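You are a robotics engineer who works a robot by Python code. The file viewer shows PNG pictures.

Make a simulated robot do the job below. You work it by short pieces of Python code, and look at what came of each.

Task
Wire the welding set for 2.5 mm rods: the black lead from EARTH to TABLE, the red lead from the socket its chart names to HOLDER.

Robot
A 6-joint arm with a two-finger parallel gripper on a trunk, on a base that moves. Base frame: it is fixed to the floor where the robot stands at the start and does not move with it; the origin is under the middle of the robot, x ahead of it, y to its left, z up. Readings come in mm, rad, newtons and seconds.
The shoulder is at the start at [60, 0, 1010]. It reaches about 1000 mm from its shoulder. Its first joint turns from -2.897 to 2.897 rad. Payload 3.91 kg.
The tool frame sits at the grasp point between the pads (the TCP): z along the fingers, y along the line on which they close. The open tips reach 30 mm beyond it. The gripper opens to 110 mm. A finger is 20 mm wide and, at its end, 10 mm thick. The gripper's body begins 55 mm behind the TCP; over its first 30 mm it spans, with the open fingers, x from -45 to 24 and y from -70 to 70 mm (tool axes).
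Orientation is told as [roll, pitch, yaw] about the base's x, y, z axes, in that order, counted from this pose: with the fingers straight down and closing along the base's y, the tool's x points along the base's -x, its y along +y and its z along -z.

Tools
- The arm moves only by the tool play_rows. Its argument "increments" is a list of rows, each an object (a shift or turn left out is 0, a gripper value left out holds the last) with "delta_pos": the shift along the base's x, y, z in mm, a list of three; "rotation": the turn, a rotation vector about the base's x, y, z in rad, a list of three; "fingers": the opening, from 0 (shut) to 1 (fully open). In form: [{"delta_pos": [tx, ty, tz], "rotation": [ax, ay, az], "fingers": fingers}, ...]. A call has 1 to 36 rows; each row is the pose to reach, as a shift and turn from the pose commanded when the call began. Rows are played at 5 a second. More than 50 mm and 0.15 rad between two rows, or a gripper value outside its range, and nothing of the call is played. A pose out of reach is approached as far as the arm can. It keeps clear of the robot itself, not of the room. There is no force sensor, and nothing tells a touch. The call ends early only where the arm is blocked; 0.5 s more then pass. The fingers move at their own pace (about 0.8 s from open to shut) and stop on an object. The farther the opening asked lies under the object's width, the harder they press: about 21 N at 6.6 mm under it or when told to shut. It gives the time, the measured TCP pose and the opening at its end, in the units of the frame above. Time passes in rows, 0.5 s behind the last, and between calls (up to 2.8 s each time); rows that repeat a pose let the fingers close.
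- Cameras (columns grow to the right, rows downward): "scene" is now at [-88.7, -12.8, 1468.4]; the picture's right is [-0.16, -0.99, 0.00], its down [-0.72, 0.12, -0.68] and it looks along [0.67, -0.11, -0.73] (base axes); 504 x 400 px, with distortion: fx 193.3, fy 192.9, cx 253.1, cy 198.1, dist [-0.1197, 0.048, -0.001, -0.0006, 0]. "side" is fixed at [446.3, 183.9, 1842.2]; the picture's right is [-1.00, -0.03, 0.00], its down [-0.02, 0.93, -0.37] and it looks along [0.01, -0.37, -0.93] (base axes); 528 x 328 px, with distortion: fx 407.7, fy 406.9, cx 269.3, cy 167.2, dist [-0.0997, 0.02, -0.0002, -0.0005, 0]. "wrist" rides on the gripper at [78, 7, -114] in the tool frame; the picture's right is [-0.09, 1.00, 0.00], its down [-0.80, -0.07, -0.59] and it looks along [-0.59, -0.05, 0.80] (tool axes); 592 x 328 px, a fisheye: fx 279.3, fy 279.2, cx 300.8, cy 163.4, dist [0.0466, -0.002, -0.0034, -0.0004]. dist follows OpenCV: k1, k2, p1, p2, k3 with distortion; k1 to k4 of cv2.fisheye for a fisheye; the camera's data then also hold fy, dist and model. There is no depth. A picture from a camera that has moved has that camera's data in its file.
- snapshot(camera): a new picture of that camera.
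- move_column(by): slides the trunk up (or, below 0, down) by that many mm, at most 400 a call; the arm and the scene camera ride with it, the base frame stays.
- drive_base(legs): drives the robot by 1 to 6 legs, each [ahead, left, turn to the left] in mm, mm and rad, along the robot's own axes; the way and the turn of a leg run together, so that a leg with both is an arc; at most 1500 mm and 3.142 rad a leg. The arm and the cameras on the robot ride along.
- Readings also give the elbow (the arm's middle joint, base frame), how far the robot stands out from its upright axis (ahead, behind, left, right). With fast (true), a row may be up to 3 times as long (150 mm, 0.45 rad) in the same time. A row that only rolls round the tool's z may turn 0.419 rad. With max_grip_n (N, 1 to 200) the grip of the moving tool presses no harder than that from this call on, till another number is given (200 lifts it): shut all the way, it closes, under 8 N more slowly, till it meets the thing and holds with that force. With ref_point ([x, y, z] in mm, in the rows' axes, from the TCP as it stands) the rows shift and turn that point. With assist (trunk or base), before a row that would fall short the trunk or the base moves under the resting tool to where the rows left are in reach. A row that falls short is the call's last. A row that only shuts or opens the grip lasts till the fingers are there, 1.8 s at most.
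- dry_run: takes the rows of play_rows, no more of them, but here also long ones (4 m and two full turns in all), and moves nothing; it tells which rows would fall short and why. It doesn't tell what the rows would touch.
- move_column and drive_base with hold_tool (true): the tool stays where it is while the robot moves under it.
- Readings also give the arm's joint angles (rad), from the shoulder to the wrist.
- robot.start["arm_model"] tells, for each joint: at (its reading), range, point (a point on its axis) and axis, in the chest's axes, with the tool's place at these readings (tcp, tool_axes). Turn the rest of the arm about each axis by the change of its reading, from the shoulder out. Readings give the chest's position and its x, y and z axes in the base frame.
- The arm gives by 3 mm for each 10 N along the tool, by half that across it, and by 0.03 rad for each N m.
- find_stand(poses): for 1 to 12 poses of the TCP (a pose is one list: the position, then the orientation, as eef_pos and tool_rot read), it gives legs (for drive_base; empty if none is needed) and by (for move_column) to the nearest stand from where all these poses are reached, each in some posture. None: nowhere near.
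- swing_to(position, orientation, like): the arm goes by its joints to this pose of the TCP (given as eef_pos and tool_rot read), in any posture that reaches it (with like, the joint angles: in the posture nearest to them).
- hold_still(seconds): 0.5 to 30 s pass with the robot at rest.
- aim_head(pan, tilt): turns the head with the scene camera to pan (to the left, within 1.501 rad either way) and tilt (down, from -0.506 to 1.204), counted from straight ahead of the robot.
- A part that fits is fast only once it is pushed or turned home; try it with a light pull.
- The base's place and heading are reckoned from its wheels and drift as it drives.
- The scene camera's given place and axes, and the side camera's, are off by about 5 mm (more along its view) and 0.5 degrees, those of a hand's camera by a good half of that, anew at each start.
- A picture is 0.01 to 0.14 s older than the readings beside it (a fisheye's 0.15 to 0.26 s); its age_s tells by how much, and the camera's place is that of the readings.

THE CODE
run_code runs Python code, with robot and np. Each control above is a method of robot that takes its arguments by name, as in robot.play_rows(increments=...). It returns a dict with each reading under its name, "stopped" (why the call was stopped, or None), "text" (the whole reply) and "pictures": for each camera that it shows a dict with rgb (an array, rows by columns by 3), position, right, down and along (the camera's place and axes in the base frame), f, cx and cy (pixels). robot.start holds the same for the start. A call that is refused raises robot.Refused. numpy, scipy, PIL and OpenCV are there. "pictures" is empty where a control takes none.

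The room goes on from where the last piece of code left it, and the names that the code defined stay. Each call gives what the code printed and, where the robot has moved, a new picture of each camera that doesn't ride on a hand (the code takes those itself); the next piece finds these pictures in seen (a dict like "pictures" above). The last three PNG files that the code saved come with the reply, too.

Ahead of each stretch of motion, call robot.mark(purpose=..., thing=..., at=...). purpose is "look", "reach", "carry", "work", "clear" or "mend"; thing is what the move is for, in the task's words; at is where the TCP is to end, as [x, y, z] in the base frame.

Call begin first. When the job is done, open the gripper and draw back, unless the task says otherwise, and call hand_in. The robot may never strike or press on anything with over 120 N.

Request:
begin()

```text
The code runs in /workdir/runs/start0.
time: 0.0
eef_pos: [406.5, 164.3, 1187.1]
tool_rot: [-0.001, -0.001, 0.0]
width: 109.8
joint angles: [-0.611, 0.155, 0.0, 1.417, 0.0, 1.569, 0.611]
elbow: [74.7, 11.3, 1443.2]
trunk travel left (down, up): [-425.0, 115.0]
robot x, y, heading: [0.6, -4.4, 0.002]
stands out: [456.0, 280.0, 280.0, 280.0]
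chest position: [0.4, 0.9, 1009.5]
chest axes: [[1.0, 0.0, -0.0003], [0.0, 1.0, -0.0004], [0.0003, 0.0004, 1.0]]
head pan, tilt: [-0.164, 0.822]
at 0 s; pictures: scene, side
```

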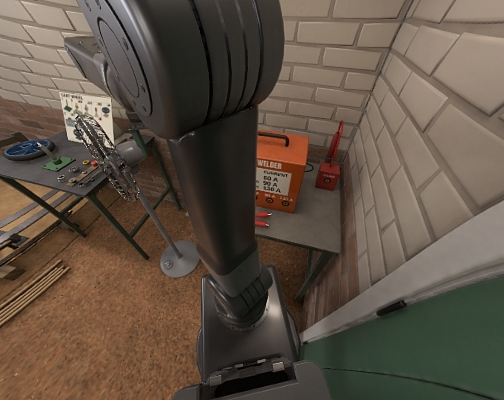

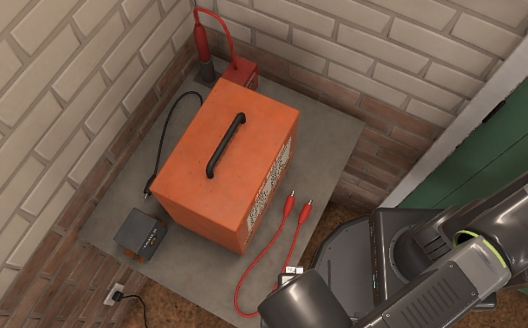

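```python
from PIL import Image
import cv2, json
print({k:v for k,v in robot.start.items() if k not in('pictures','text')})
def save(p,name,s=3,crop=None):
    im=p['rgb'] if isinstance(p,dict) else p
    if crop: im=im[crop[1]:crop[3],crop[0]:crop[2]]
    im=cv2.resize(np.ascontiguousarray(im),None,fx=s,fy=s,interpolation=cv2.INTER_CUBIC)
    Image.fromarray(im).save(name)
P0={}
for c in ['scene','side','wrist']:
    r=robot.snapshot(camera=c)
    P0[c]=r['pictures'][c]
    print({k:v for k,v in P0[c].items() if k!='rgb'})
    save(P0[c],c+'.png')
```

```text
{'stopped': None, 'time': 0.0, 'eef_pos': [406.5, 164.3, 1187.1], 'tool_rot': [-0.001, -0.001, 0.0], 'width': 109.8, 'joint angles': [-0.611, 0.155, 0.0, 1.417, 0.0, 1.569, 0.611], 'elbow': [74.7, 11.3, 1443.2], 'trunk travel left (down, up)': [-425.0, 115.0], 'robot x, y, heading': [0.6, -4.4, 0.002], 'stands out': [456.0, 280.0, 280.0, 280.0], 'chest position': [0.4, 0.9, 1009.5], 'chest axes': [[1.0, 0.0, -0.0003], [0.0, 1.0, -0.0004], [0.0003, 0.0004, 1.0]], 'head pan, tilt': [-0.164, 0.822], 'arm_model': {'at': [-0.61174, 0.15603, 0.0, 1.41633, 0.0, 1.56905, 0.61174], 'range': [[-2.86234, 2.86234], [-1.46608, 2.05949], [0.0, 0.0], [0.03491, 2.6529], [-2.86234, 2.86234], [-2.00713, 2.00713], [-3.00197, 3.00197]], 'point': [[59.8, -0.4, -179.9], [59.7, -0.5, 0.1], [76.1, 11.0, 127.6], [73.9, 9.4, 432.7], [168.1, 75.5, 382.6], [405.9, 162.8, 382.3], [406.0, 162.8, 312.3]], 'axis': [[0.0003, 0.0004, -1.0], [-0.5743, 0.8187, 0.0002], [0.0, 0.0, 0.0], [-0.5743, 0.8187, 0.0002], [0.8187, 0.5743, -0.0012], [-0.5743, 0.8187, 0.0002], [0.0004, 0.0005, -1.0]], 'slides': [False, False, False, False, False, False, False], 'tcp': [406.0, 162.9, 177.3], 'tool_axes': [[-1.0, 0.0, -0.0004], [0.0, 1.0, 0.0005], [0.0004, 0.0005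, -1.0]]}}
{'position': array([ -88.7,  -12.8, 1468.4]), 'right': array([-1.640e-01, -9.865e-01,  5.000e-04]), 'down': array([-0.7229,  0.1198, -0.6805]), 'along': array([ 0.6712, -0.1119, -0.7328]), 'f': 193.3, 'cx': 253.1, 'cy': 198.1, 'fy': 192.9, 'dist': array([-0.1197,  0.048 , -0.001 , -0.0006,  0.    ]), 'model': 'radial', 'age_s': 0.094}
{'position': array([ 446.3,  183.9, 1842.2]), 'right': array([-0.9997, -0.0257,  0.    ]), 'down': array([-0.0239,  0.9292, -0.3687]), 'along': array([ 0.0095, -0.3686, -0.9295]), 'f': 407.7, 'cx': 269.3, 'cy': 167.2, 'fy': 406.9, 'dist': array([-0.0997,  0.02  , -0.0002, -0.0005,  0.    ]), 'model': 'radial', 'age_s': 0.089}
{'position': array([ 328.1,  170.1, 1301.5]), 'right': array([ 8.770e-02,  9.961e-01, -6.000e-04]), 'down': array([ 0.8013, -0.0702,  0.5941]), 'along': array([ 0.5917, -0.0525, -0.8044]), 'f': 279.3, 'cx': 300.8, 'cy': 163.4, 'fy': 279.2, 'dist': array([ 0.0466, -0.002 , -0.0034, -0.0004]), 'model': 'fisheye', 'age_s': 0.212}
at 0 s; pictures: scene.png, side.png, wrist.png
```

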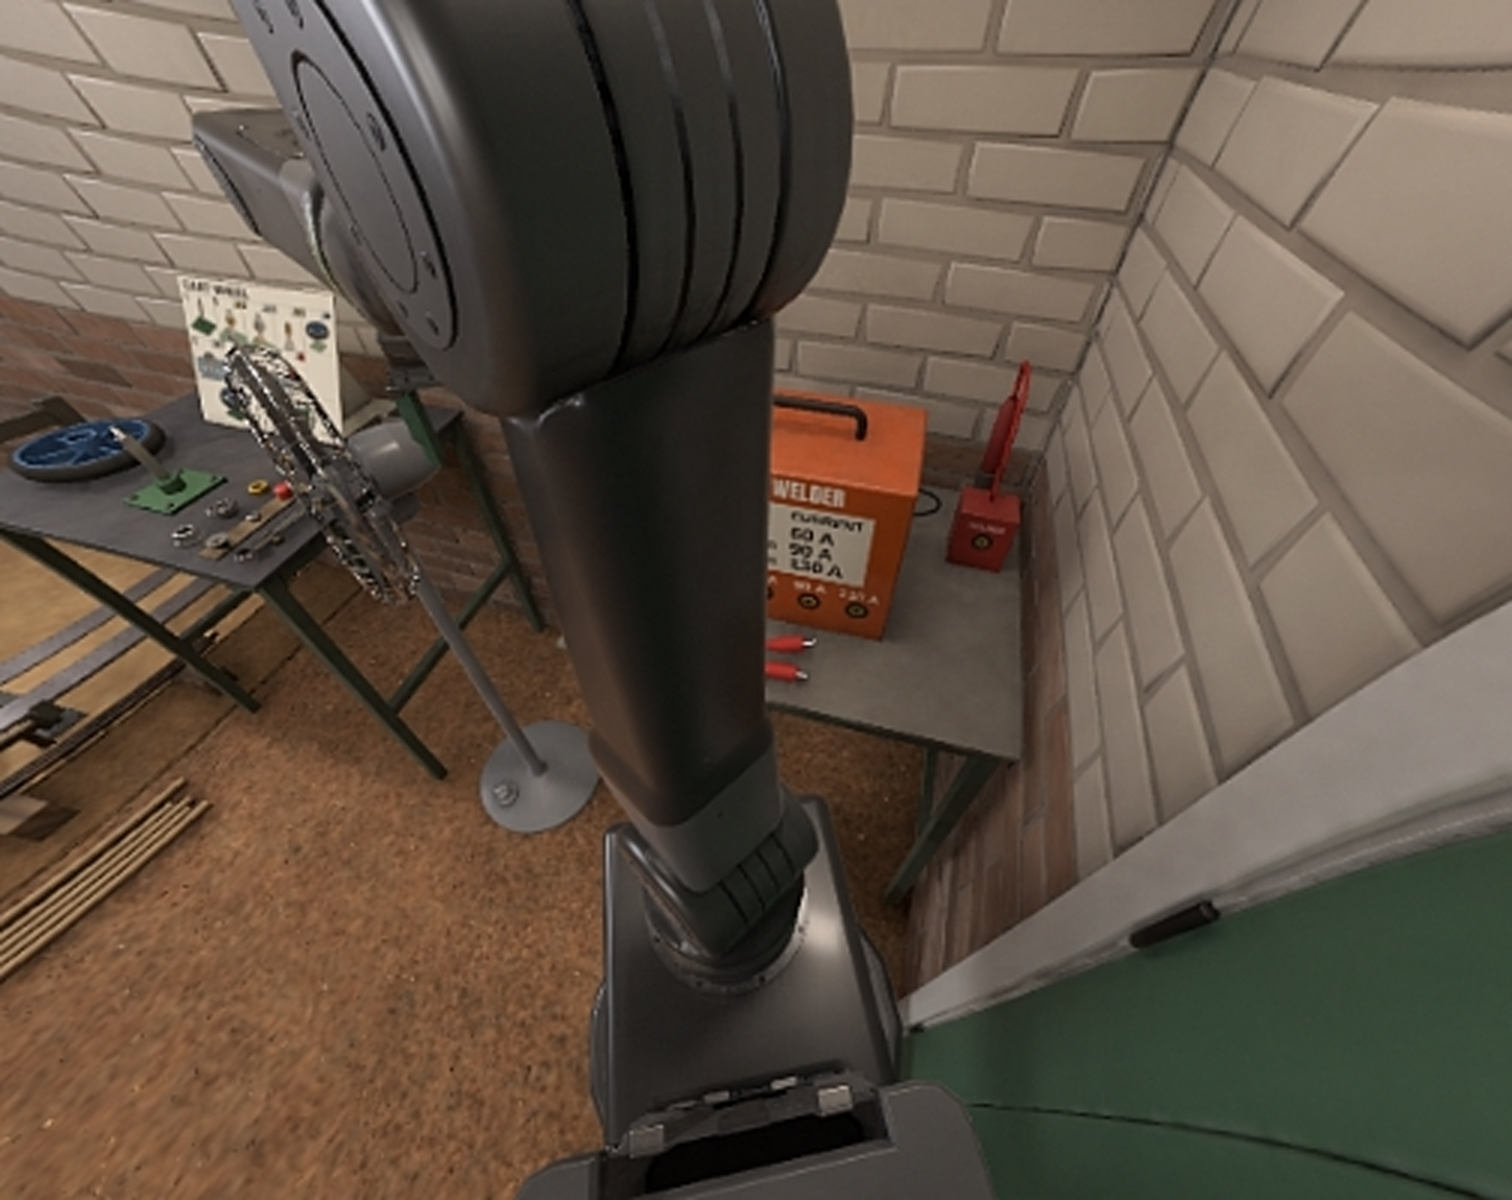

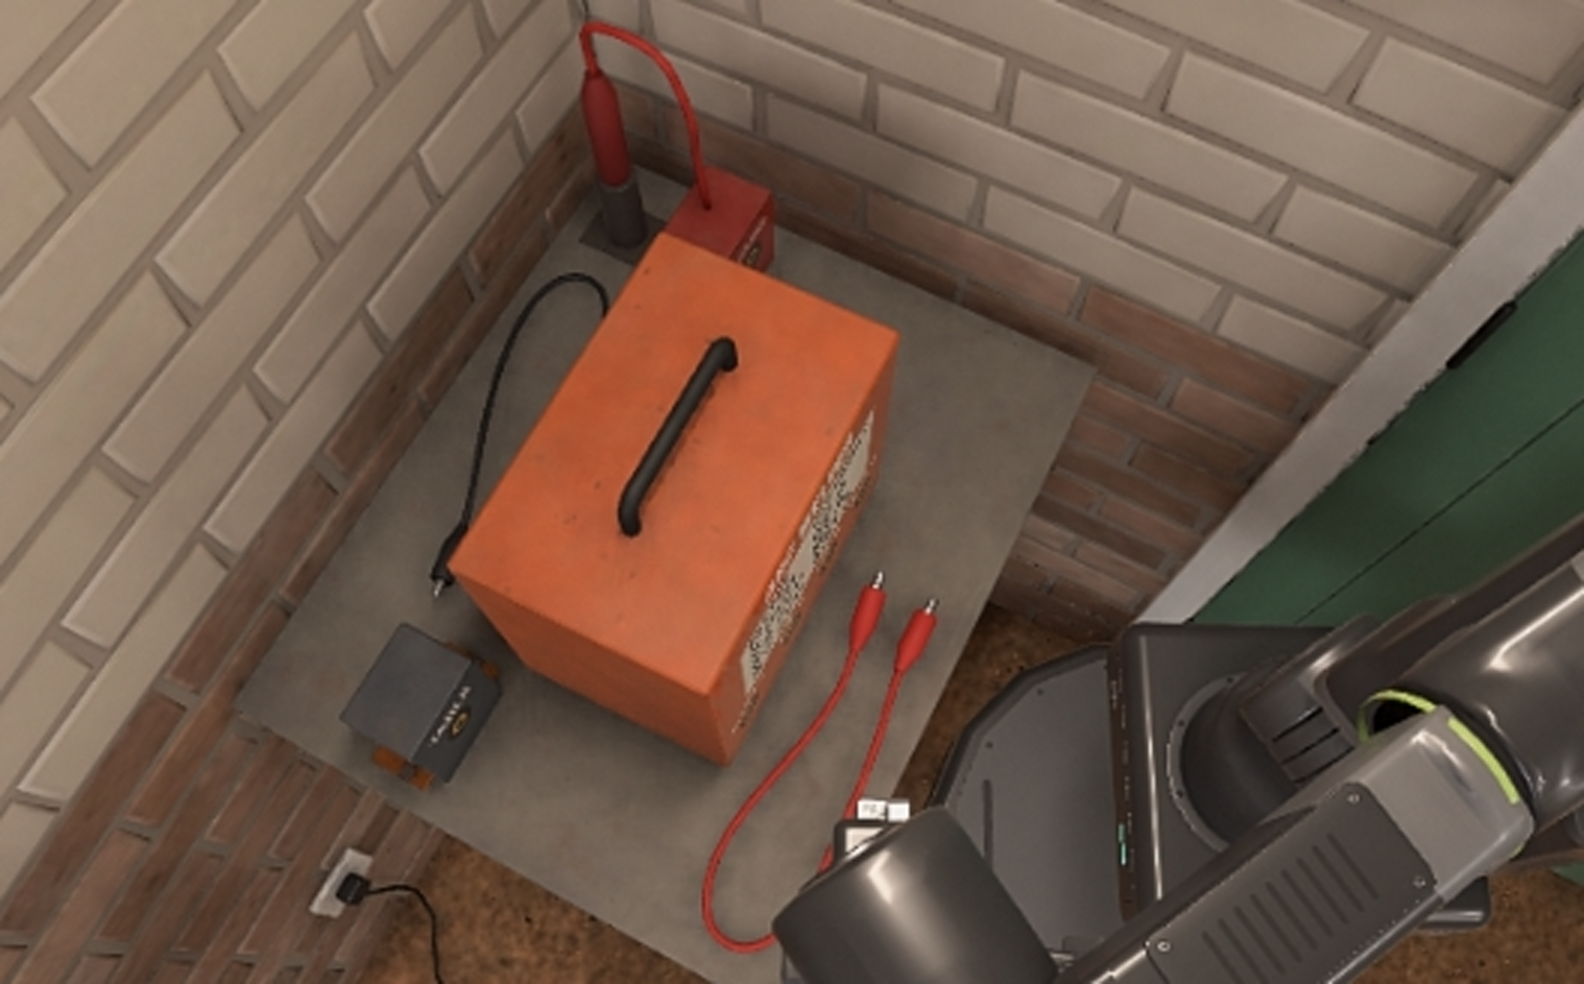

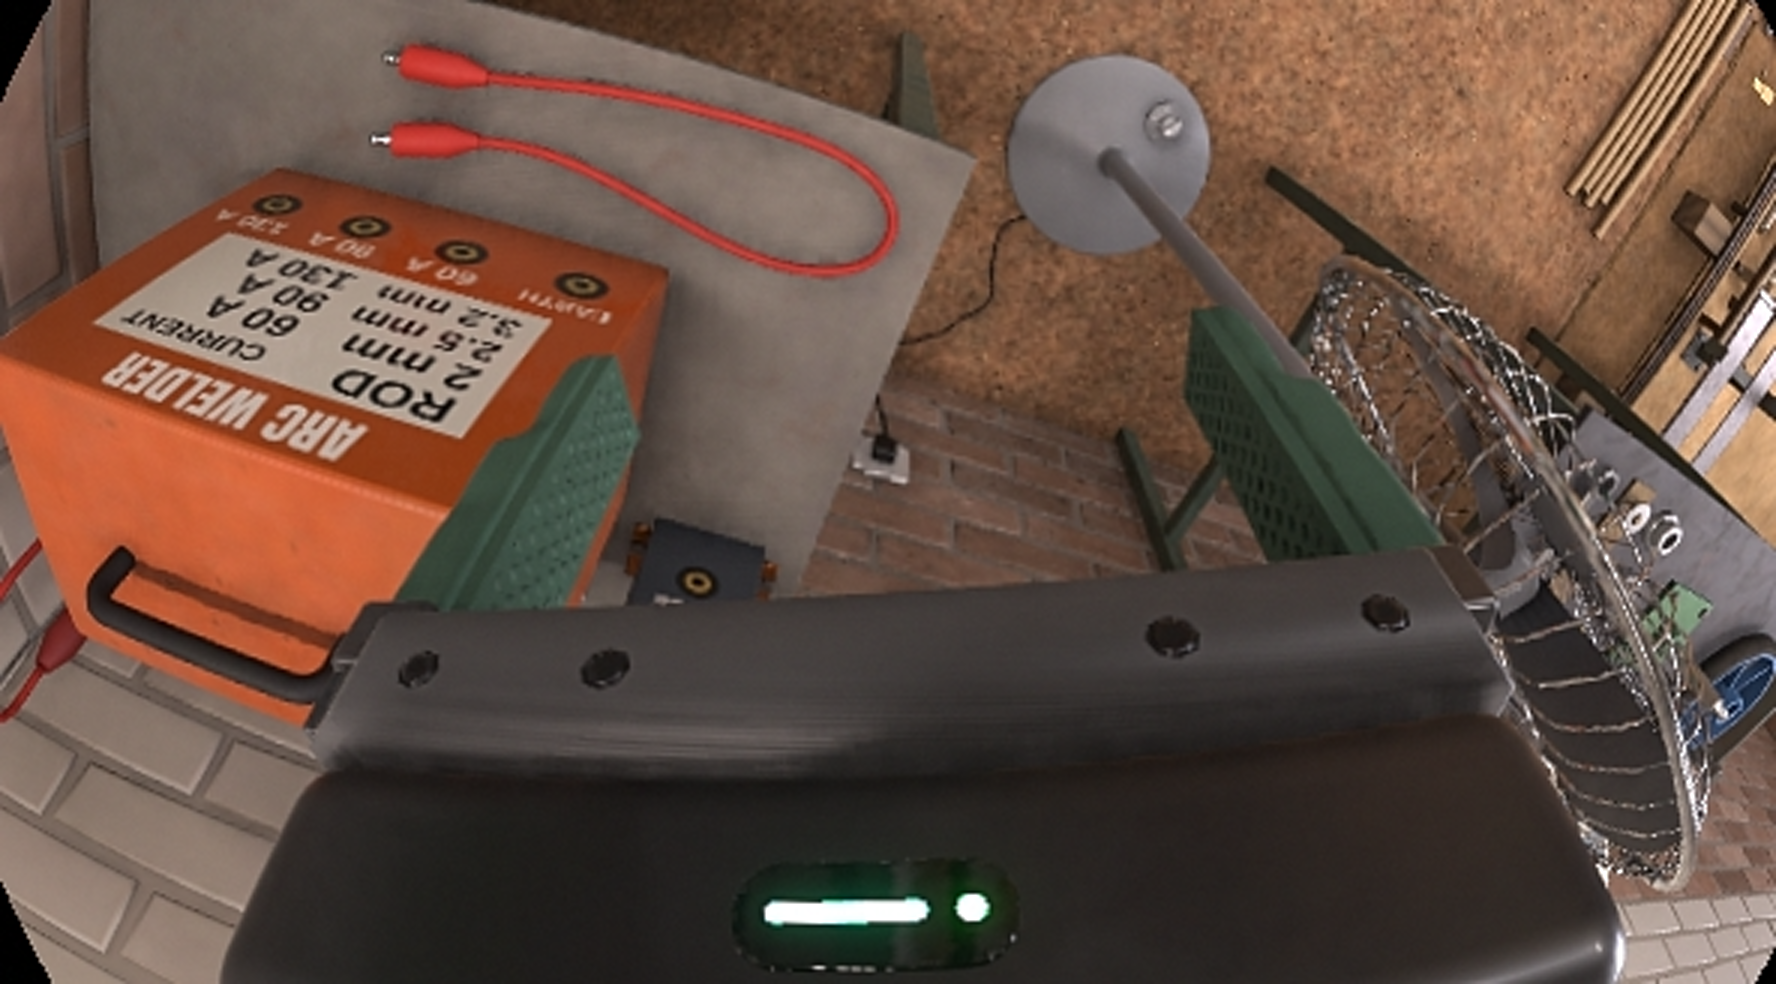

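```python
from scipy.spatial.transform import Rotation as Rot
from scipy.optimize import least_squares
def Kof(p): return np.array([[p['f'],0,p['cx']],[0,p.get('fy',p['f']),p['cy']],[0,0,1.]])
def Rof(p):
    M=np.array([p['right'],p['down'],p['along']],float).T
    U,S,Vt=np.linalg.svd(M); return U@Vt
def ray(p,uv):
    uv=np.array(uv,float).reshape(1,1,2)
    if p['model']=='fisheye': n=cv2.fisheye.undistortPoints(uv,Kof(p),np.array(p['dist'],float)).ravel()
    else: n=cv2.undistortPointsIter(uv,Kof(p),np.array(p['dist'],float),None,None,(3,100,1e-9)).ravel()
    d=Rof(p)@np.array([n[0],n[1],1]); return np.array(p['position'],float),d/np.linalg.norm(d)
def proj(p,X):
    X=np.array(X,float).reshape(-1,3); c=(X-np.array(p['position']))@Rof(p)
    if p['model']=='fisheye':
        r=np.hypot(c[:,0],c[:,1]); th=np.arctan2(r,c[:,2]); k=p['dist']
        td=th*(1+k[0]*th**2+k[1]*th**4+k[2]*th**6+k[3]*th**8); s=td/np.maximum(r,1e-9)
        o=np.c_[p['f']*c[:,0]*s+p['cx'],p['fy']*c[:,1]*s+p['cy']]
    else: o=cv2.projectPoints(c,np.zeros(3),np.zeros(3),Kof(p),np.array(p['dist'],float))[0].reshape(-1,2)
    return o if len(o)>1 else o[0]
def tri(*obs):
    A=np.zeros((3,3));b=np.zeros(3);rs=[]
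    for p,uv in obs:
        o,d=ray(p,uv);M=np.eye(3)-np.outer(d,d);A+=M;b+=M@o;rs.append((o,M))
    X=np.linalg.solve(A,b)
    return X.round(1),[round(float(np.linalg.norm(M@(X-o))),1) for o,M in rs]
def onz(p,uv,z):
    o,d=ray(p,uv); return (o+d*(z-o[2])/d[2]).round(1)
def u3(x,y,s=3,x0=0,y0=0): return ((x+.5)/s-.5+x0,(y+.5)/s-.5+y0)
S,D,W=P0['scene'],P0['side'],P0['wrist']
print('red tip A',tri((S,u3(815,642)),(D,u3(879,574)),(W,u3(372,139))))
print('red tip B',tri((S,u3(806,677)),(D,u3(933,600)),(W,u3(385,59))))
print('table FR corner',tri((S,u3(1020,760)),(D,u3(1094,367))))
print('welder top FR',tri((S,u3(918,497)),(D,u3(899,333)),(W,u3(-5,355))))
print('welder top BR',tri((S,u3(926,408)),(D,u3(665,234))))
print('welder bot FR',tri((S,u3(882,639)),(W,u3(279,169))))
print('welder bot FL',tri((D,u3(727,766)),(W,u3(668,268))))
print('130',tri((S,u3(856,609)),(W,u3(277,205))))
print('90',tri((S,u3(809,601)),(W,u3(365,227))))
print('TABLE',tri((D,u3(459,724)),(W,u3(697,581))))
print('HOLDER',tri((D,u3(752,257)),(S,u3(982,541))))
save(np.rot90(W['rgb'][40:170,0:240],2),'a.png',6)
save(D,'b.png',6,(90,70,260,280))
```

```text
red tip A (array([ 387.4, -160.9,  832.8]), [9.9, 11.3, 9.2])
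red tip B (array([ 340.4, -140. ,  823.6]), [7.4, 10.0, 7.4])
table FR corner (array([ 184. , -386.3,  800. ]), [7.7, 7.7])
welder top FR (array([ 389.8, -264.6, 1067.8]), [9.6, 7.1, 5.2])
welder top BR (array([ 565.9, -339.6, 1079.1]), [7.8, 7.8])
welder bot FR (array([ 385.4, -263.3,  818.2]), [8.6, 8.6])
welder bot FL (array([517.3,   2.1, 778.1]), [8.7, 8.7])
130 (array([ 399.5, -222.1,  876.4]), [7.3, 7.3])
90 (array([ 427.4, -163.1,  873.7]), [6.8, 6.8])
TABLE (array([738.5, -14.9, 842.8]), [8.2, 8.2])
HOLDER (array([ 515.2, -458.4,  868.5]), [8.5, 8.5])
at 0 s; pictures: a.png, b.png
```

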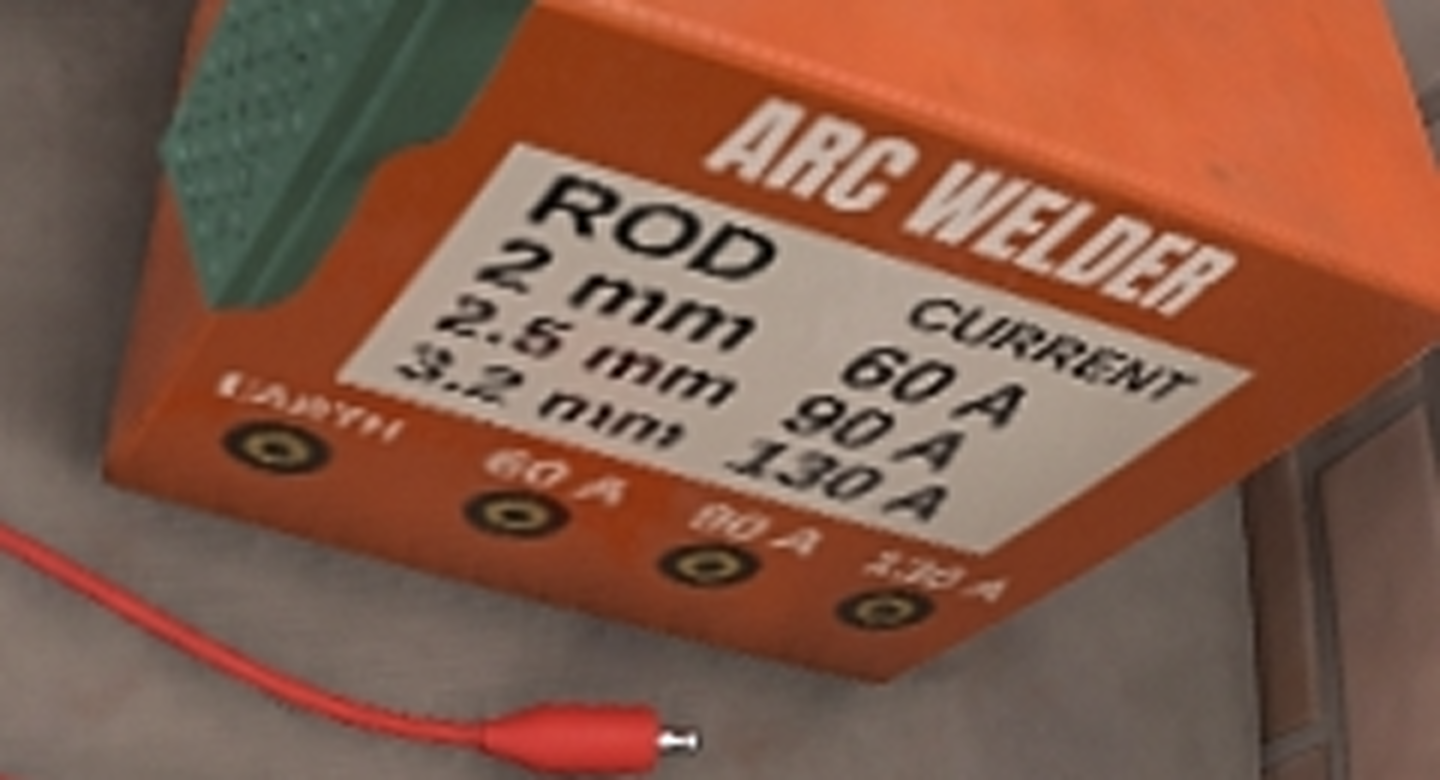

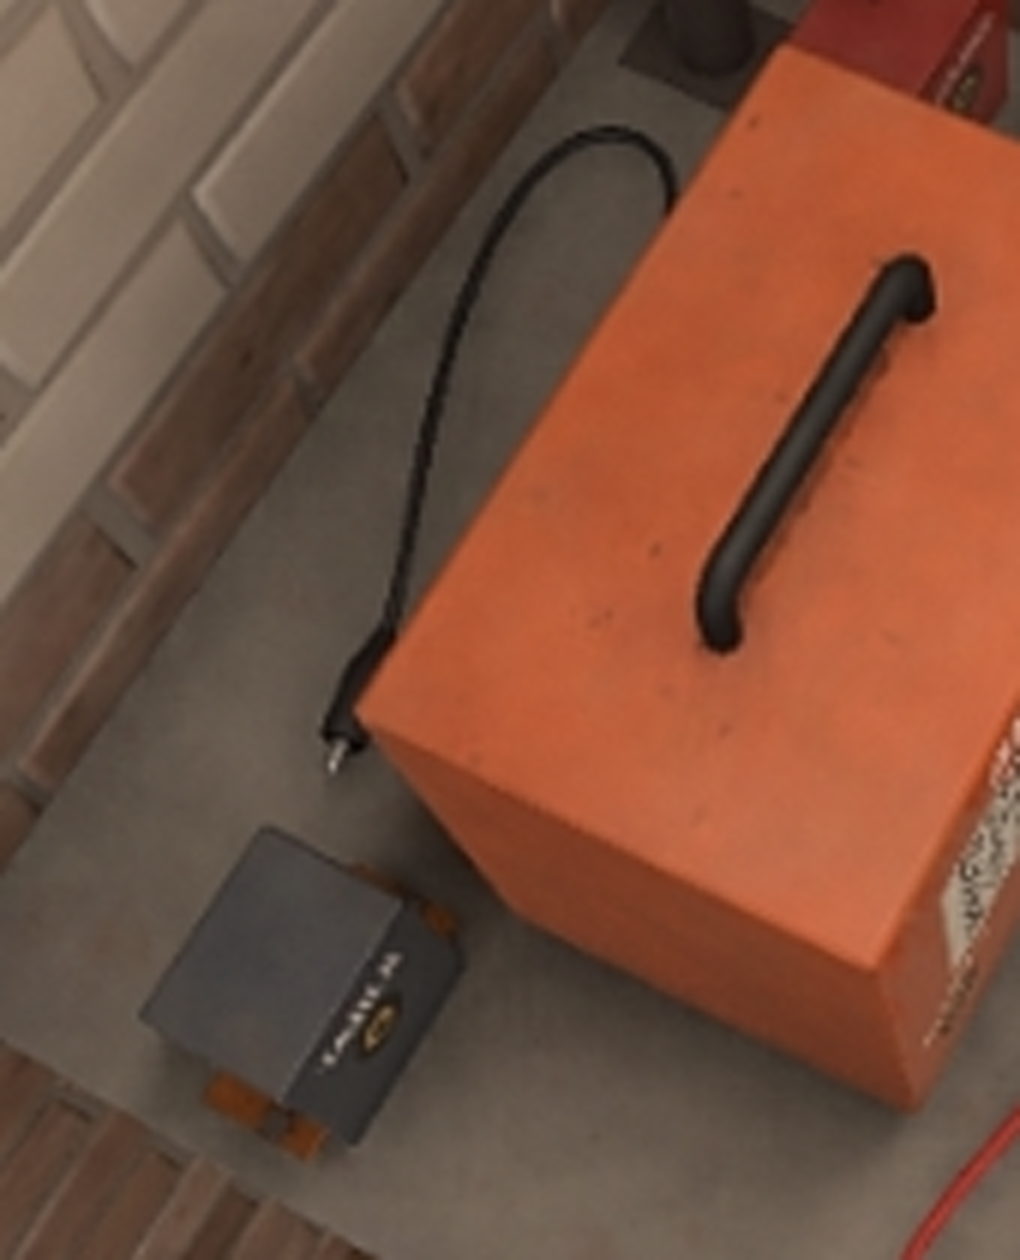

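```python
def grid(p,name,crop,s=8,step=10,gain=1.0,pts=None):
    im=p['rgb'][crop[1]:crop[3],crop[0]:crop[2]]
    im=np.clip(im.astype(float)*gain,0,255).astype(np.uint8)
    im=cv2.resize(np.ascontiguousarray(im),None,fx=s,fy=s,interpolation=cv2.INTER_CUBIC)
    for x in range((crop[0]//step+1)*step,crop[2],step):
        X=int((x-crop[0]+.5)*s); cv2.line(im,(X,0),(X,8),(255,255,0),1); cv2.putText(im,str(x),(X-12,20),0,.4,(255,255,0),1)
    for y in range((crop[1]//step+1)*step,crop[3],step):
        Y=int((y-crop[1]+.5)*s); cv2.line(im,(0,Y),(8,Y),(255,255,0),1); cv2.putText(im,str(y),(10,Y+4),0,.4,(255,255,0),1)
    if pts is not None:
        for q in np.array(pts).reshape(-1,2):
            cv2.circle(im,(int((q[0]-crop[0]+.5)*s),int((q[1]-crop[1]+.5)*s)),3,(0,255,255),-1)
    Image.fromarray(im).save(name)
grid(S,'a.png',(240,110,360,270),8,gain=1.3)
grid(D,'b.png',(190,40,380,270),6,gain=1.3)
grid(W,'c.png',(0,0,340,230),5,gain=1.2)
```

```text
at 0 s; pictures: a.png, b.png, c.png
```

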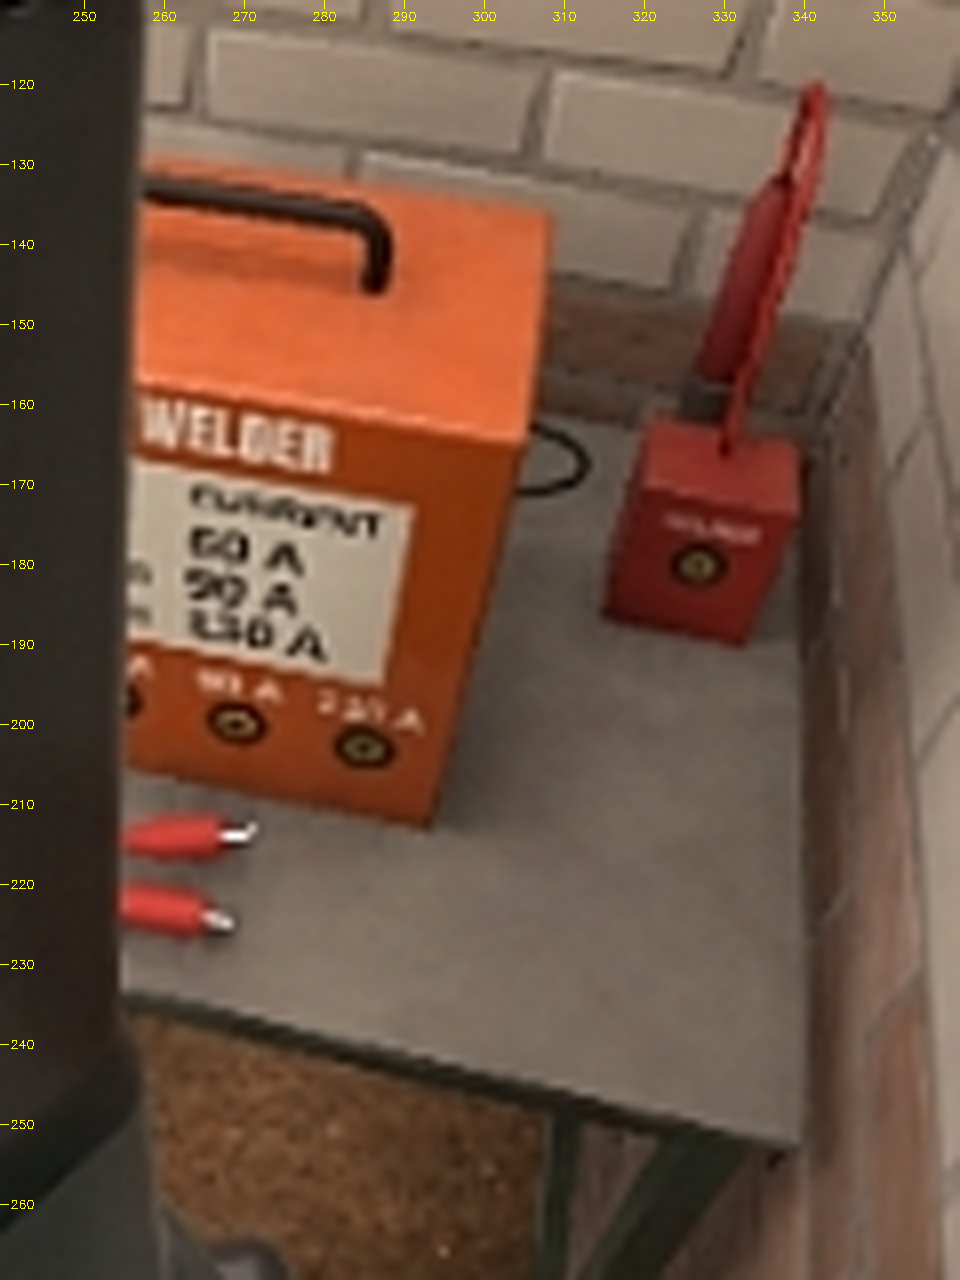

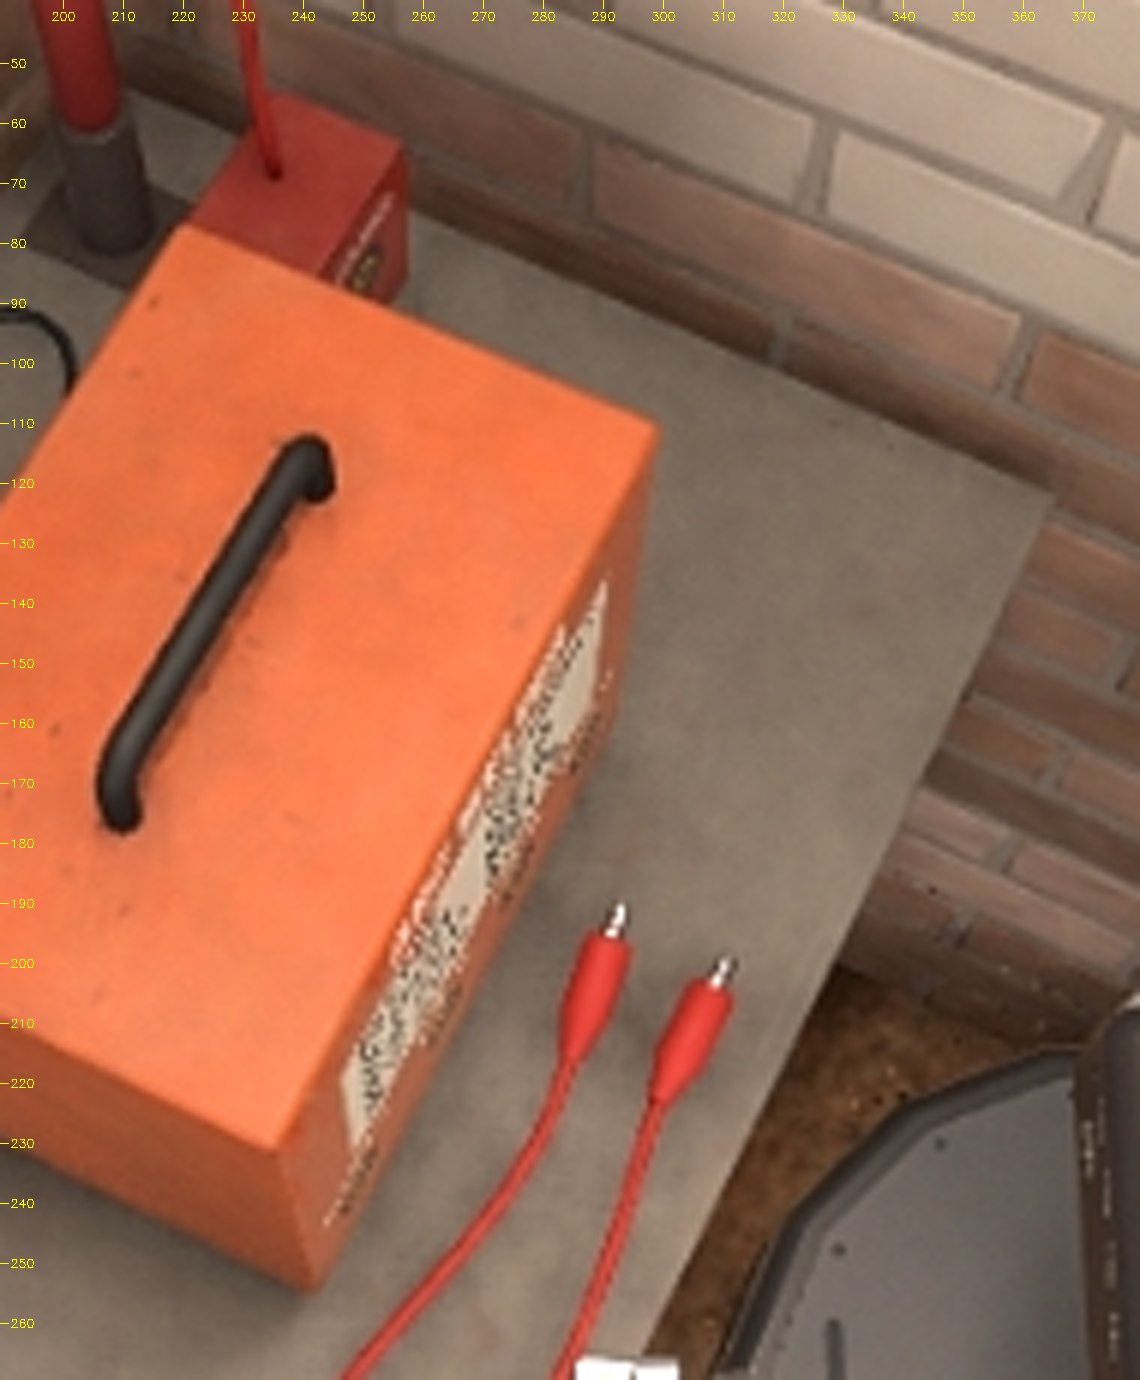

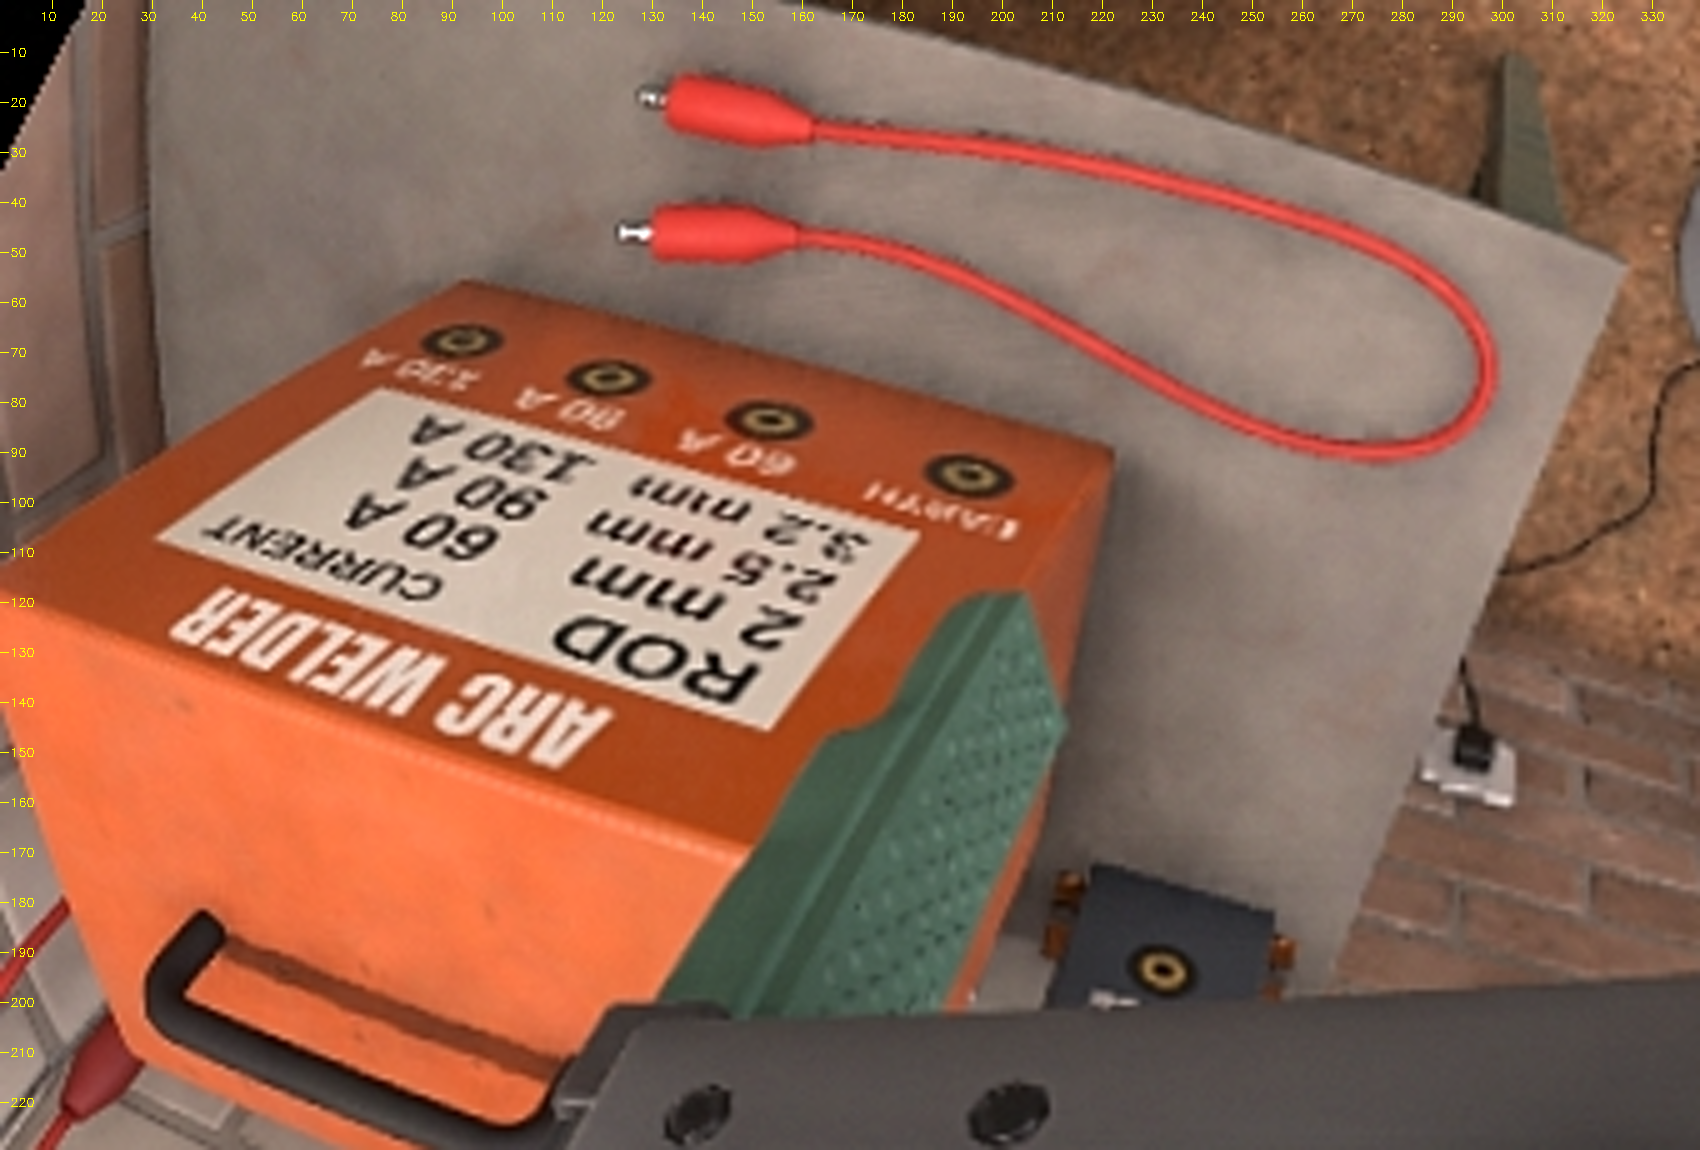

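```python
uS=lambda x,y:u3(x,y,8,240,110); uD=lambda x,y:u3(x,y,6,190,40); uW=lambda x,y:u3(x,y,5,0,0); uD2=lambda x,y:u3(x,y,6,90,70)
def corr(p,e):
    R=Rof(p); q=dict(p); q['position']=np.array(p['position'],float)+R@e[:3]
    R2=R@Rot.from_rotvec(e[3:]).as_matrix(); q['right'],q['down'],q['along']=R2.T; return q
par=dict(ox=390,oy=-265,zt=810,th=-0.43,Wd=300,Dp=190,H=260,hs=60,v130=40,v90=100,v60=160,vE=250,
  cv0=40,cv1=260,cz0=110,cz1=210,tu0=-150,tv0=-200,tv1=450,tu1=400,
  Tu=200,Tv=380,Th=60,Tw=40,TH=100,TD=80,Tth=0,Hu=200,Hv=-130,Hh=60,Hw=40,HH=100,HD=80,Hth=0,
  Au=-50,Av=100,Bu=-100,Bv=100,Aru=-50,Arv=170,Bru=-100,Brv=170,rp=11)
def Wp(q,u,v,h):
    c,s=np.cos(q['th']),np.sin(q['th']); return np.array([q['ox']+c*u-s*v,q['oy']+s*u+c*v,q['zt']+h])
def Bp(q,k,u,v,h):
    c,s=np.cos(q[k+'th']),np.sin(q[k+'th']); return Wp(q,q[k+'u']+c*u-s*v,q[k+'v']+s*u+c*v,h)
PT={'wFRb':lambda q:Wp(q,0,0,0),'wFLb':lambda q:Wp(q,0,q['Wd'],0),'wFRt':lambda q:Wp(q,0,0,q['H']),'wFLt':lambda q:Wp(q,0,q['Wd'],q['H']),
'wBRt':lambda q:Wp(q,q['Dp'],0,q['H']),'wBLt':lambda q:Wp(q,q['Dp'],q['Wd'],q['H']),'wBLb':lambda q:Wp(q,q['Dp'],q['Wd'],0),
's130':lambda q:Wp(q,-1,q['v130'],q['hs']),'s90':lambda q:Wp(q,-1,q['v90'],q['hs']),'s60':lambda q:Wp(q,-1,q['v60'],q['hs']),'sE':lambda q:Wp(q,-1,q['vE'],q['hs']),
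'cRb':lambda q:Wp(q,0,q['cv0'],q['cz0']),'cRt':lambda q:Wp(q,0,q['cv0'],q['cz1']),'cLb':lambda q:Wp(q,0,q['cv1'],q['cz0']),'cLt':lambda q:Wp(q,0,q['cv1'],q['cz1']),
'tFR':lambda q:Wp(q,q['tu0'],q['tv0'],0),'tFL':lambda q:Wp(q,q['tu0'],q['tv1'],0),'tBL':lambda q:Wp(q,q['tu1'],q['tv1'],0),
'A':lambda q:Wp(q,q['Au'],q['Av'],q['rp']),'B':lambda q:Wp(q,q['Bu'],q['Bv'],q['rp']),'Ar':lambda q:Wp(q,q['Aru'],q['Arv'],q['rp']),'Br':lambda q:Wp(q,q['Bru'],q['Brv'],q['rp'])}
for k in 'TH':
    PT['s'+k]=lambda q,k=k:Bp(q,k,-1,0,q[k+'h'])
    for nm,(a,b,c) in dict(FRb=(0,-1,0),FLb=(0,1,0),FRt=(0,-1,1),FLt=(0,1,1),BRt=(1,-1,1),BLt=(1,1,1)).items():
        PT[k+nm]=lambda q,k=k,a=a,b=b,c=c:Bp(q,k,a*q[k+'D'],b*q[k+'w'],c*q[k+'H'])
OBS=[]
def add(p,cam,d,sig=0.6):
    for k,uv in d.items(): OBS.append((p,cam,k,np.array(uv,float),sig))
add(S,'scene',dict(wFRb=uS(431,829),wFRt=uS(526,443),wBRt=uS(553,213),s130=uS(364,747),s90=uS(236,723),cRb=uS(383,683),cRt=uS(414,507),tFR=uS(803,1143),A=uS(257,832),B=uS(236,924),sH=uS(697,566),HFRb=uS(745,646),HFLb=uS(601,617),HFRt=uS(799,513),HFLt=uS(634,487),HBLt=uS(651,421),HBRt=uS(803,441)))
add(D,'side',dict(wFRt=uD(660,427),wBRt=uD(182,224),wFLt=uD(275,1149),wFLb=uD(314,1295),tFR=uD(1054,496),A=uD(622,903),B=uD(729,957),Ar=uD(571,1062),Br=uD(658,1103),sH=uD(364,272),HFRt=uD(403,147),HBRt=uD(283,91),
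  wBLt=uD2(354,712),wBLb=uD2(518,915),sT=uD2(379,1027),TFRb=uD2(465,965),TFLb=uD2(356,1146),TFRt=uD2(406,902),TFLt=uD2(286,1102),TBRt=uD2(267,827),TBLt=uD2(139,1018),tBL=u3(236,708)))
add(W,'wrist',dict(wFRb=uW(463,279),wFLb=uW(1115,448),s130=uW(462,341),s90=uW(608,378),s60=uW(769,420),sE=uW(969,476),cRb=uW(381,387),cRt=uW(155,539),cLb=uW(921,533),cLt=uW(770,731),tFL=uW(1628,265),A=uW(615,232),B=uW(636,96),Ar=uW(800,237),Br=uW(815,130),sT=uW(1162,970),TFRb=uW(1093,863),TFLb=uW(1275,911)))
CAMS=['scene','side','wrist']; CE={c:np.zeros(6) for c in CAMS}
PRI={'scene':np.array([4,4,7,.007,.007,.007]),'side':np.array([4,4,7,.007,.007,.007]),'wrist':np.array([2,2,3,.004,.004,.004])}
EXTRA=[]
def fit(verbose=True):
    ks=list(par); x0=np.r_[[par[k] for k in ks],np.concatenate([CE[c] for c in CAMS])].astype(float)
    def unp(x): return dict(zip(ks,x[:len(ks)])),{c:x[len(ks)+6*i:len(ks)+6*i+6] for i,c in enumerate(CAMS)}
    def res(x):
        q,ce=unp(x); r=[]; cache={}
        for p,cam,k,uv,sig in OBS:
            if id(p) not in cache: cache[id(p)]=corr(p,ce[cam])
            r+=list((proj(cache[id(p)],PT[k](q))-uv)/sig)
        for c in CAMS: r+=list(ce[c]/PRI[c])
        r+=[(q['rp']-11)/2,q['Tth']/.1,q['Hth']/.1]
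        for f in EXTRA: r+=list(np.atleast_1d(f(q,ce)))
        return np.r_[r,(x-x0)[:len(ks)]/3000]
    so=least_squares(res,x0,loss='soft_l1',f_scale=1.5,x_scale='jac'); q,ce=unp(so.x); par.update(q); CE.update(ce)
    sd=np.sqrt(np.diag(np.linalg.inv(so.jac.T@so.jac)))
    if verbose:
        print({k:(round(float(par[k]),3 if 'th' in k else 1),round(float(sd[i]),3 if 'th' in k else 1)) for i,k in enumerate(ks)}); print({c:CE[c].round(4) for c in CAMS})
        r=res(so.x); print('rms',np.sqrt(np.mean(r[:2*len(OBS)]**2)))
        for i,o in enumerate(OBS):
            e=r[2*i:2*i+2]
            if np.abs(e).max()>2: print(i,o[1],o[2],(e*o[4]).round(1))
np.set_printoptions(suppress=True,linewidth=160)
fit()
for k in ['sE','s90','sT','sH','A','B','Ar','Br','tFR','tFL','tBL']: print(k,PT[k](par).round(1))
```

```text
{'ox': (384.4, 3.2), 'oy': (-265.3, 5.2), 'zt': (803.4, 7.6), 'th': (-0.439, 0.004), 'Wd': (297.6, 3.6), 'Dp': (197.0, 2.5), 'H': (265.0, 3.6), 'hs': (56.6, 1.9), 'v130': (42.1, 1.8), 'v90': (109.9, 2.0), 'v60': (178.0, 2.6), 'vE': (256.4, 3.3), 'cv0': (38.9, 1.6), 'cv1': (255.2, 3.2), 'cz0': (103.0, 2.4), 'cz1': (219.7, 3.3), 'tu0': (-136.0, 2.6), 'tv0': (-200.9, 3.3), 'tv1': (453.7, 5.7), 'tu1': (405.8, 5.5), 'Tu': (204.4, 2.7), 'Tv': (372.7, 4.4), 'Th': (57.6, 2.3), 'Tw': (44.3, 0.7), 'TH': (103.3, 4.0), 'TD': (68.2, 1.9), 'Tth': (-0.005, 0.011), 'Hu': (198.0, 3.2), 'Hv': (-127.0, 2.6), 'Hh': (58.5, 3.9), 'Hw': (44.9, 1.3), 'HH': (105.2, 2.9), 'HD': (65.4, 2.4), 'Hth': (-0.021, 0.022), 'Au': (-39.8, 1.4), 'Av': (84.4, 2.1), 'Bu': (-94.0, 1.6), 'Bv': (86.2, 1.9), 'Aru': (-54.2, 1.4), 'Arv': (161.9, 2.4), 'Bru': (-95.4, 1.6), 'Brv': (161.4, 2.4), 'rp': (12.1, 1.8)}
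{'scene': array([-1.3637,  5.4097, -0.297 , -0.0094, -0.0003, -0.0009]), 'side': array([ 2.8448, -1.3168,  2.5301,  0.0078,  0.0052, -0.002 ]), 'wrist': array([ 0.054 ,  1.7301,  0.4393, -0.005 ,  0.0031,  0.0007])}
rms 0.7587656301396832
38 side tBL [-0.5  1.5]
49 wrist tFL [-0.4 -2.3]
sE [492.5 -32.8 860. ]
s90 [ 430.2 -165.4  860. ]
sT [727.  -14.4 861. ]
sH [ 508.8 -464.   861.9]
A [ 384.3 -172.   815.5]
B [ 336.  -147.3  815.5]
Ar [404.2 -95.7 815.5]
Br [366.6 -78.7 815.5]
tFR [ 175.9 -389.3  803.4]
tFL [454.2 203.2 803.4]
tBL [944.6 -27.1 803.4]
at 0 s; pictures: none, as the robot has not moved
```

```python
def toT(X):
    X=np.array(X,float);c,s=np.cos(par['th']),np.sin(par['th']);d=X-np.array([par['ox'],par['oy'],par['zt']])
    return np.stack([c*d[...,0]+s*d[...,1],-s*d[...,0]+c*d[...,1],d[...,2]],-1).round(1)
def toB(u,v=None,h=None):
    if v is None: u,v,h=u
    return Wp(par,u,v,h)
Sc,Dc,Wc=corr(S,CE['scene']),corr(D,CE['side']),corr(W,CE['wrist'])
zt=par['zt']
for n,uv,h in [('tip',uD2(333,773),12),('front',uD2(343,738),12),('rear',uD2(388,630),12)]+[('cable',uD2(*a),4) for a in [(410,540),(430,430),(465,310),(520,195),(570,148),(615,133),(660,160),(670,205)]]:
    print(n,toT(onz(Dc,uv,zt+h)))
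print('scene loop',[toT(onz(Sc,uS(*a),zt+4)) for a in [(535,428),(586,462),(520,490)]])
cab=[uW(*a) for a in [(815,130),(950,143),(1100,170),(1250,208),(1400,260),(1465,310),(1490,375),(1465,430),(1380,456),(1280,440),(1150,385),(1000,295),(900,250),(800,237)]]
cab=np.array([toT(onz(Wc,a,zt+5)) for a in cab]);print(cab,np.linalg.norm(np.diff(cab,axis=0),axis=1).sum())
print('fan base',tri((Sc,u3(541,772)),(Wc,u3(1110,160))))
print('fan pole top',tri((Sc,u3(420,590)),(Wc,u3(1300,375))))
print('robot',toT([0,0,0]),'tcp',toT([406.5,164.3,1187.1]))
print('wall outlet',toT(tri((Dc,u3(350,887)),(Wc,u3(883,447)))[0]))
print('holder top',toT(tri((Dc,u3(592,70)),(Sc,uS(781,180)))[0]))
print('handle foot R',toT(onz(Dc,uD(318,490),zt+265)),toT(onz(Dc,uD(123,820),zt+265)),toT(tri((Dc,uD(308,452)),(Sc,uS(372,219)))[0]))
grid(S,'a.png',(40,20,220,290),5,gain=1.3)
grid(D,'b.png',(240,160,528,328),5,gain=1.5)
grid(W,'c.png',(300,0,592,328),4,gain=1.3)
```

```text
tip [298.7 283.6  12. ]
front [303.7 267.8  12. ]
rear [313.4 215.   12. ]
cable [332. 171.   4.]
cable [354.  118.9   4. ]
cable [373.5  57.1   4. ]
cable [383.6  -9.5   4. ]
cable [375.6 -43.7   4. ]
cable [360.1 -61.1   4. ]
cable [332.  -57.5   4. ]
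cable [314.5 -37.6   4. ]
scene loop [array([374.3, -25.4,   4. ]), array([345.9, -62.8,   4. ]), array([302.3, -21.3,   4. ])]
[[ -94.   158.7    5. ]
 [-101.5  211.4    5. ]
 [-106.4  267.6    5. ]
 [-108.6  322.9    5. ]
 [-107.2  379.     5. ]
 [ -97.3  406.8    5. ]
 [ -77.   423.8    5. ]
 [ -53.4  422.3    5. ]
 [ -32.7  395.7    5. ]
 [ -26.7  358.     5. ]
 [ -32.6  305.2    5. ]
 [ -50.5  241.8    5. ]
 [ -57.2  200.1    5. ]
 [ -52.3  159.4    5. ]] 574.856913782925
fan base (array([681.4, 471.5, -11.1]), [0.3, 0.3])
fan pole top (array([646.2, 456.5, 761.5]), [1.9, 1.9])
robot [-460.7   76.7 -803.4] tcp [-162.6  398.2  383.7]
wall outlet [ 419.1  580.7 -529.2]
holder top [ 344.1 -130.5  231.7]
handle foot R [ 99.   78.3 265. ] [ 98.4 219.5 265. ] [ 98.   83.3 301. ]
at 0 s; pictures: a.png, b.png, c.png
```

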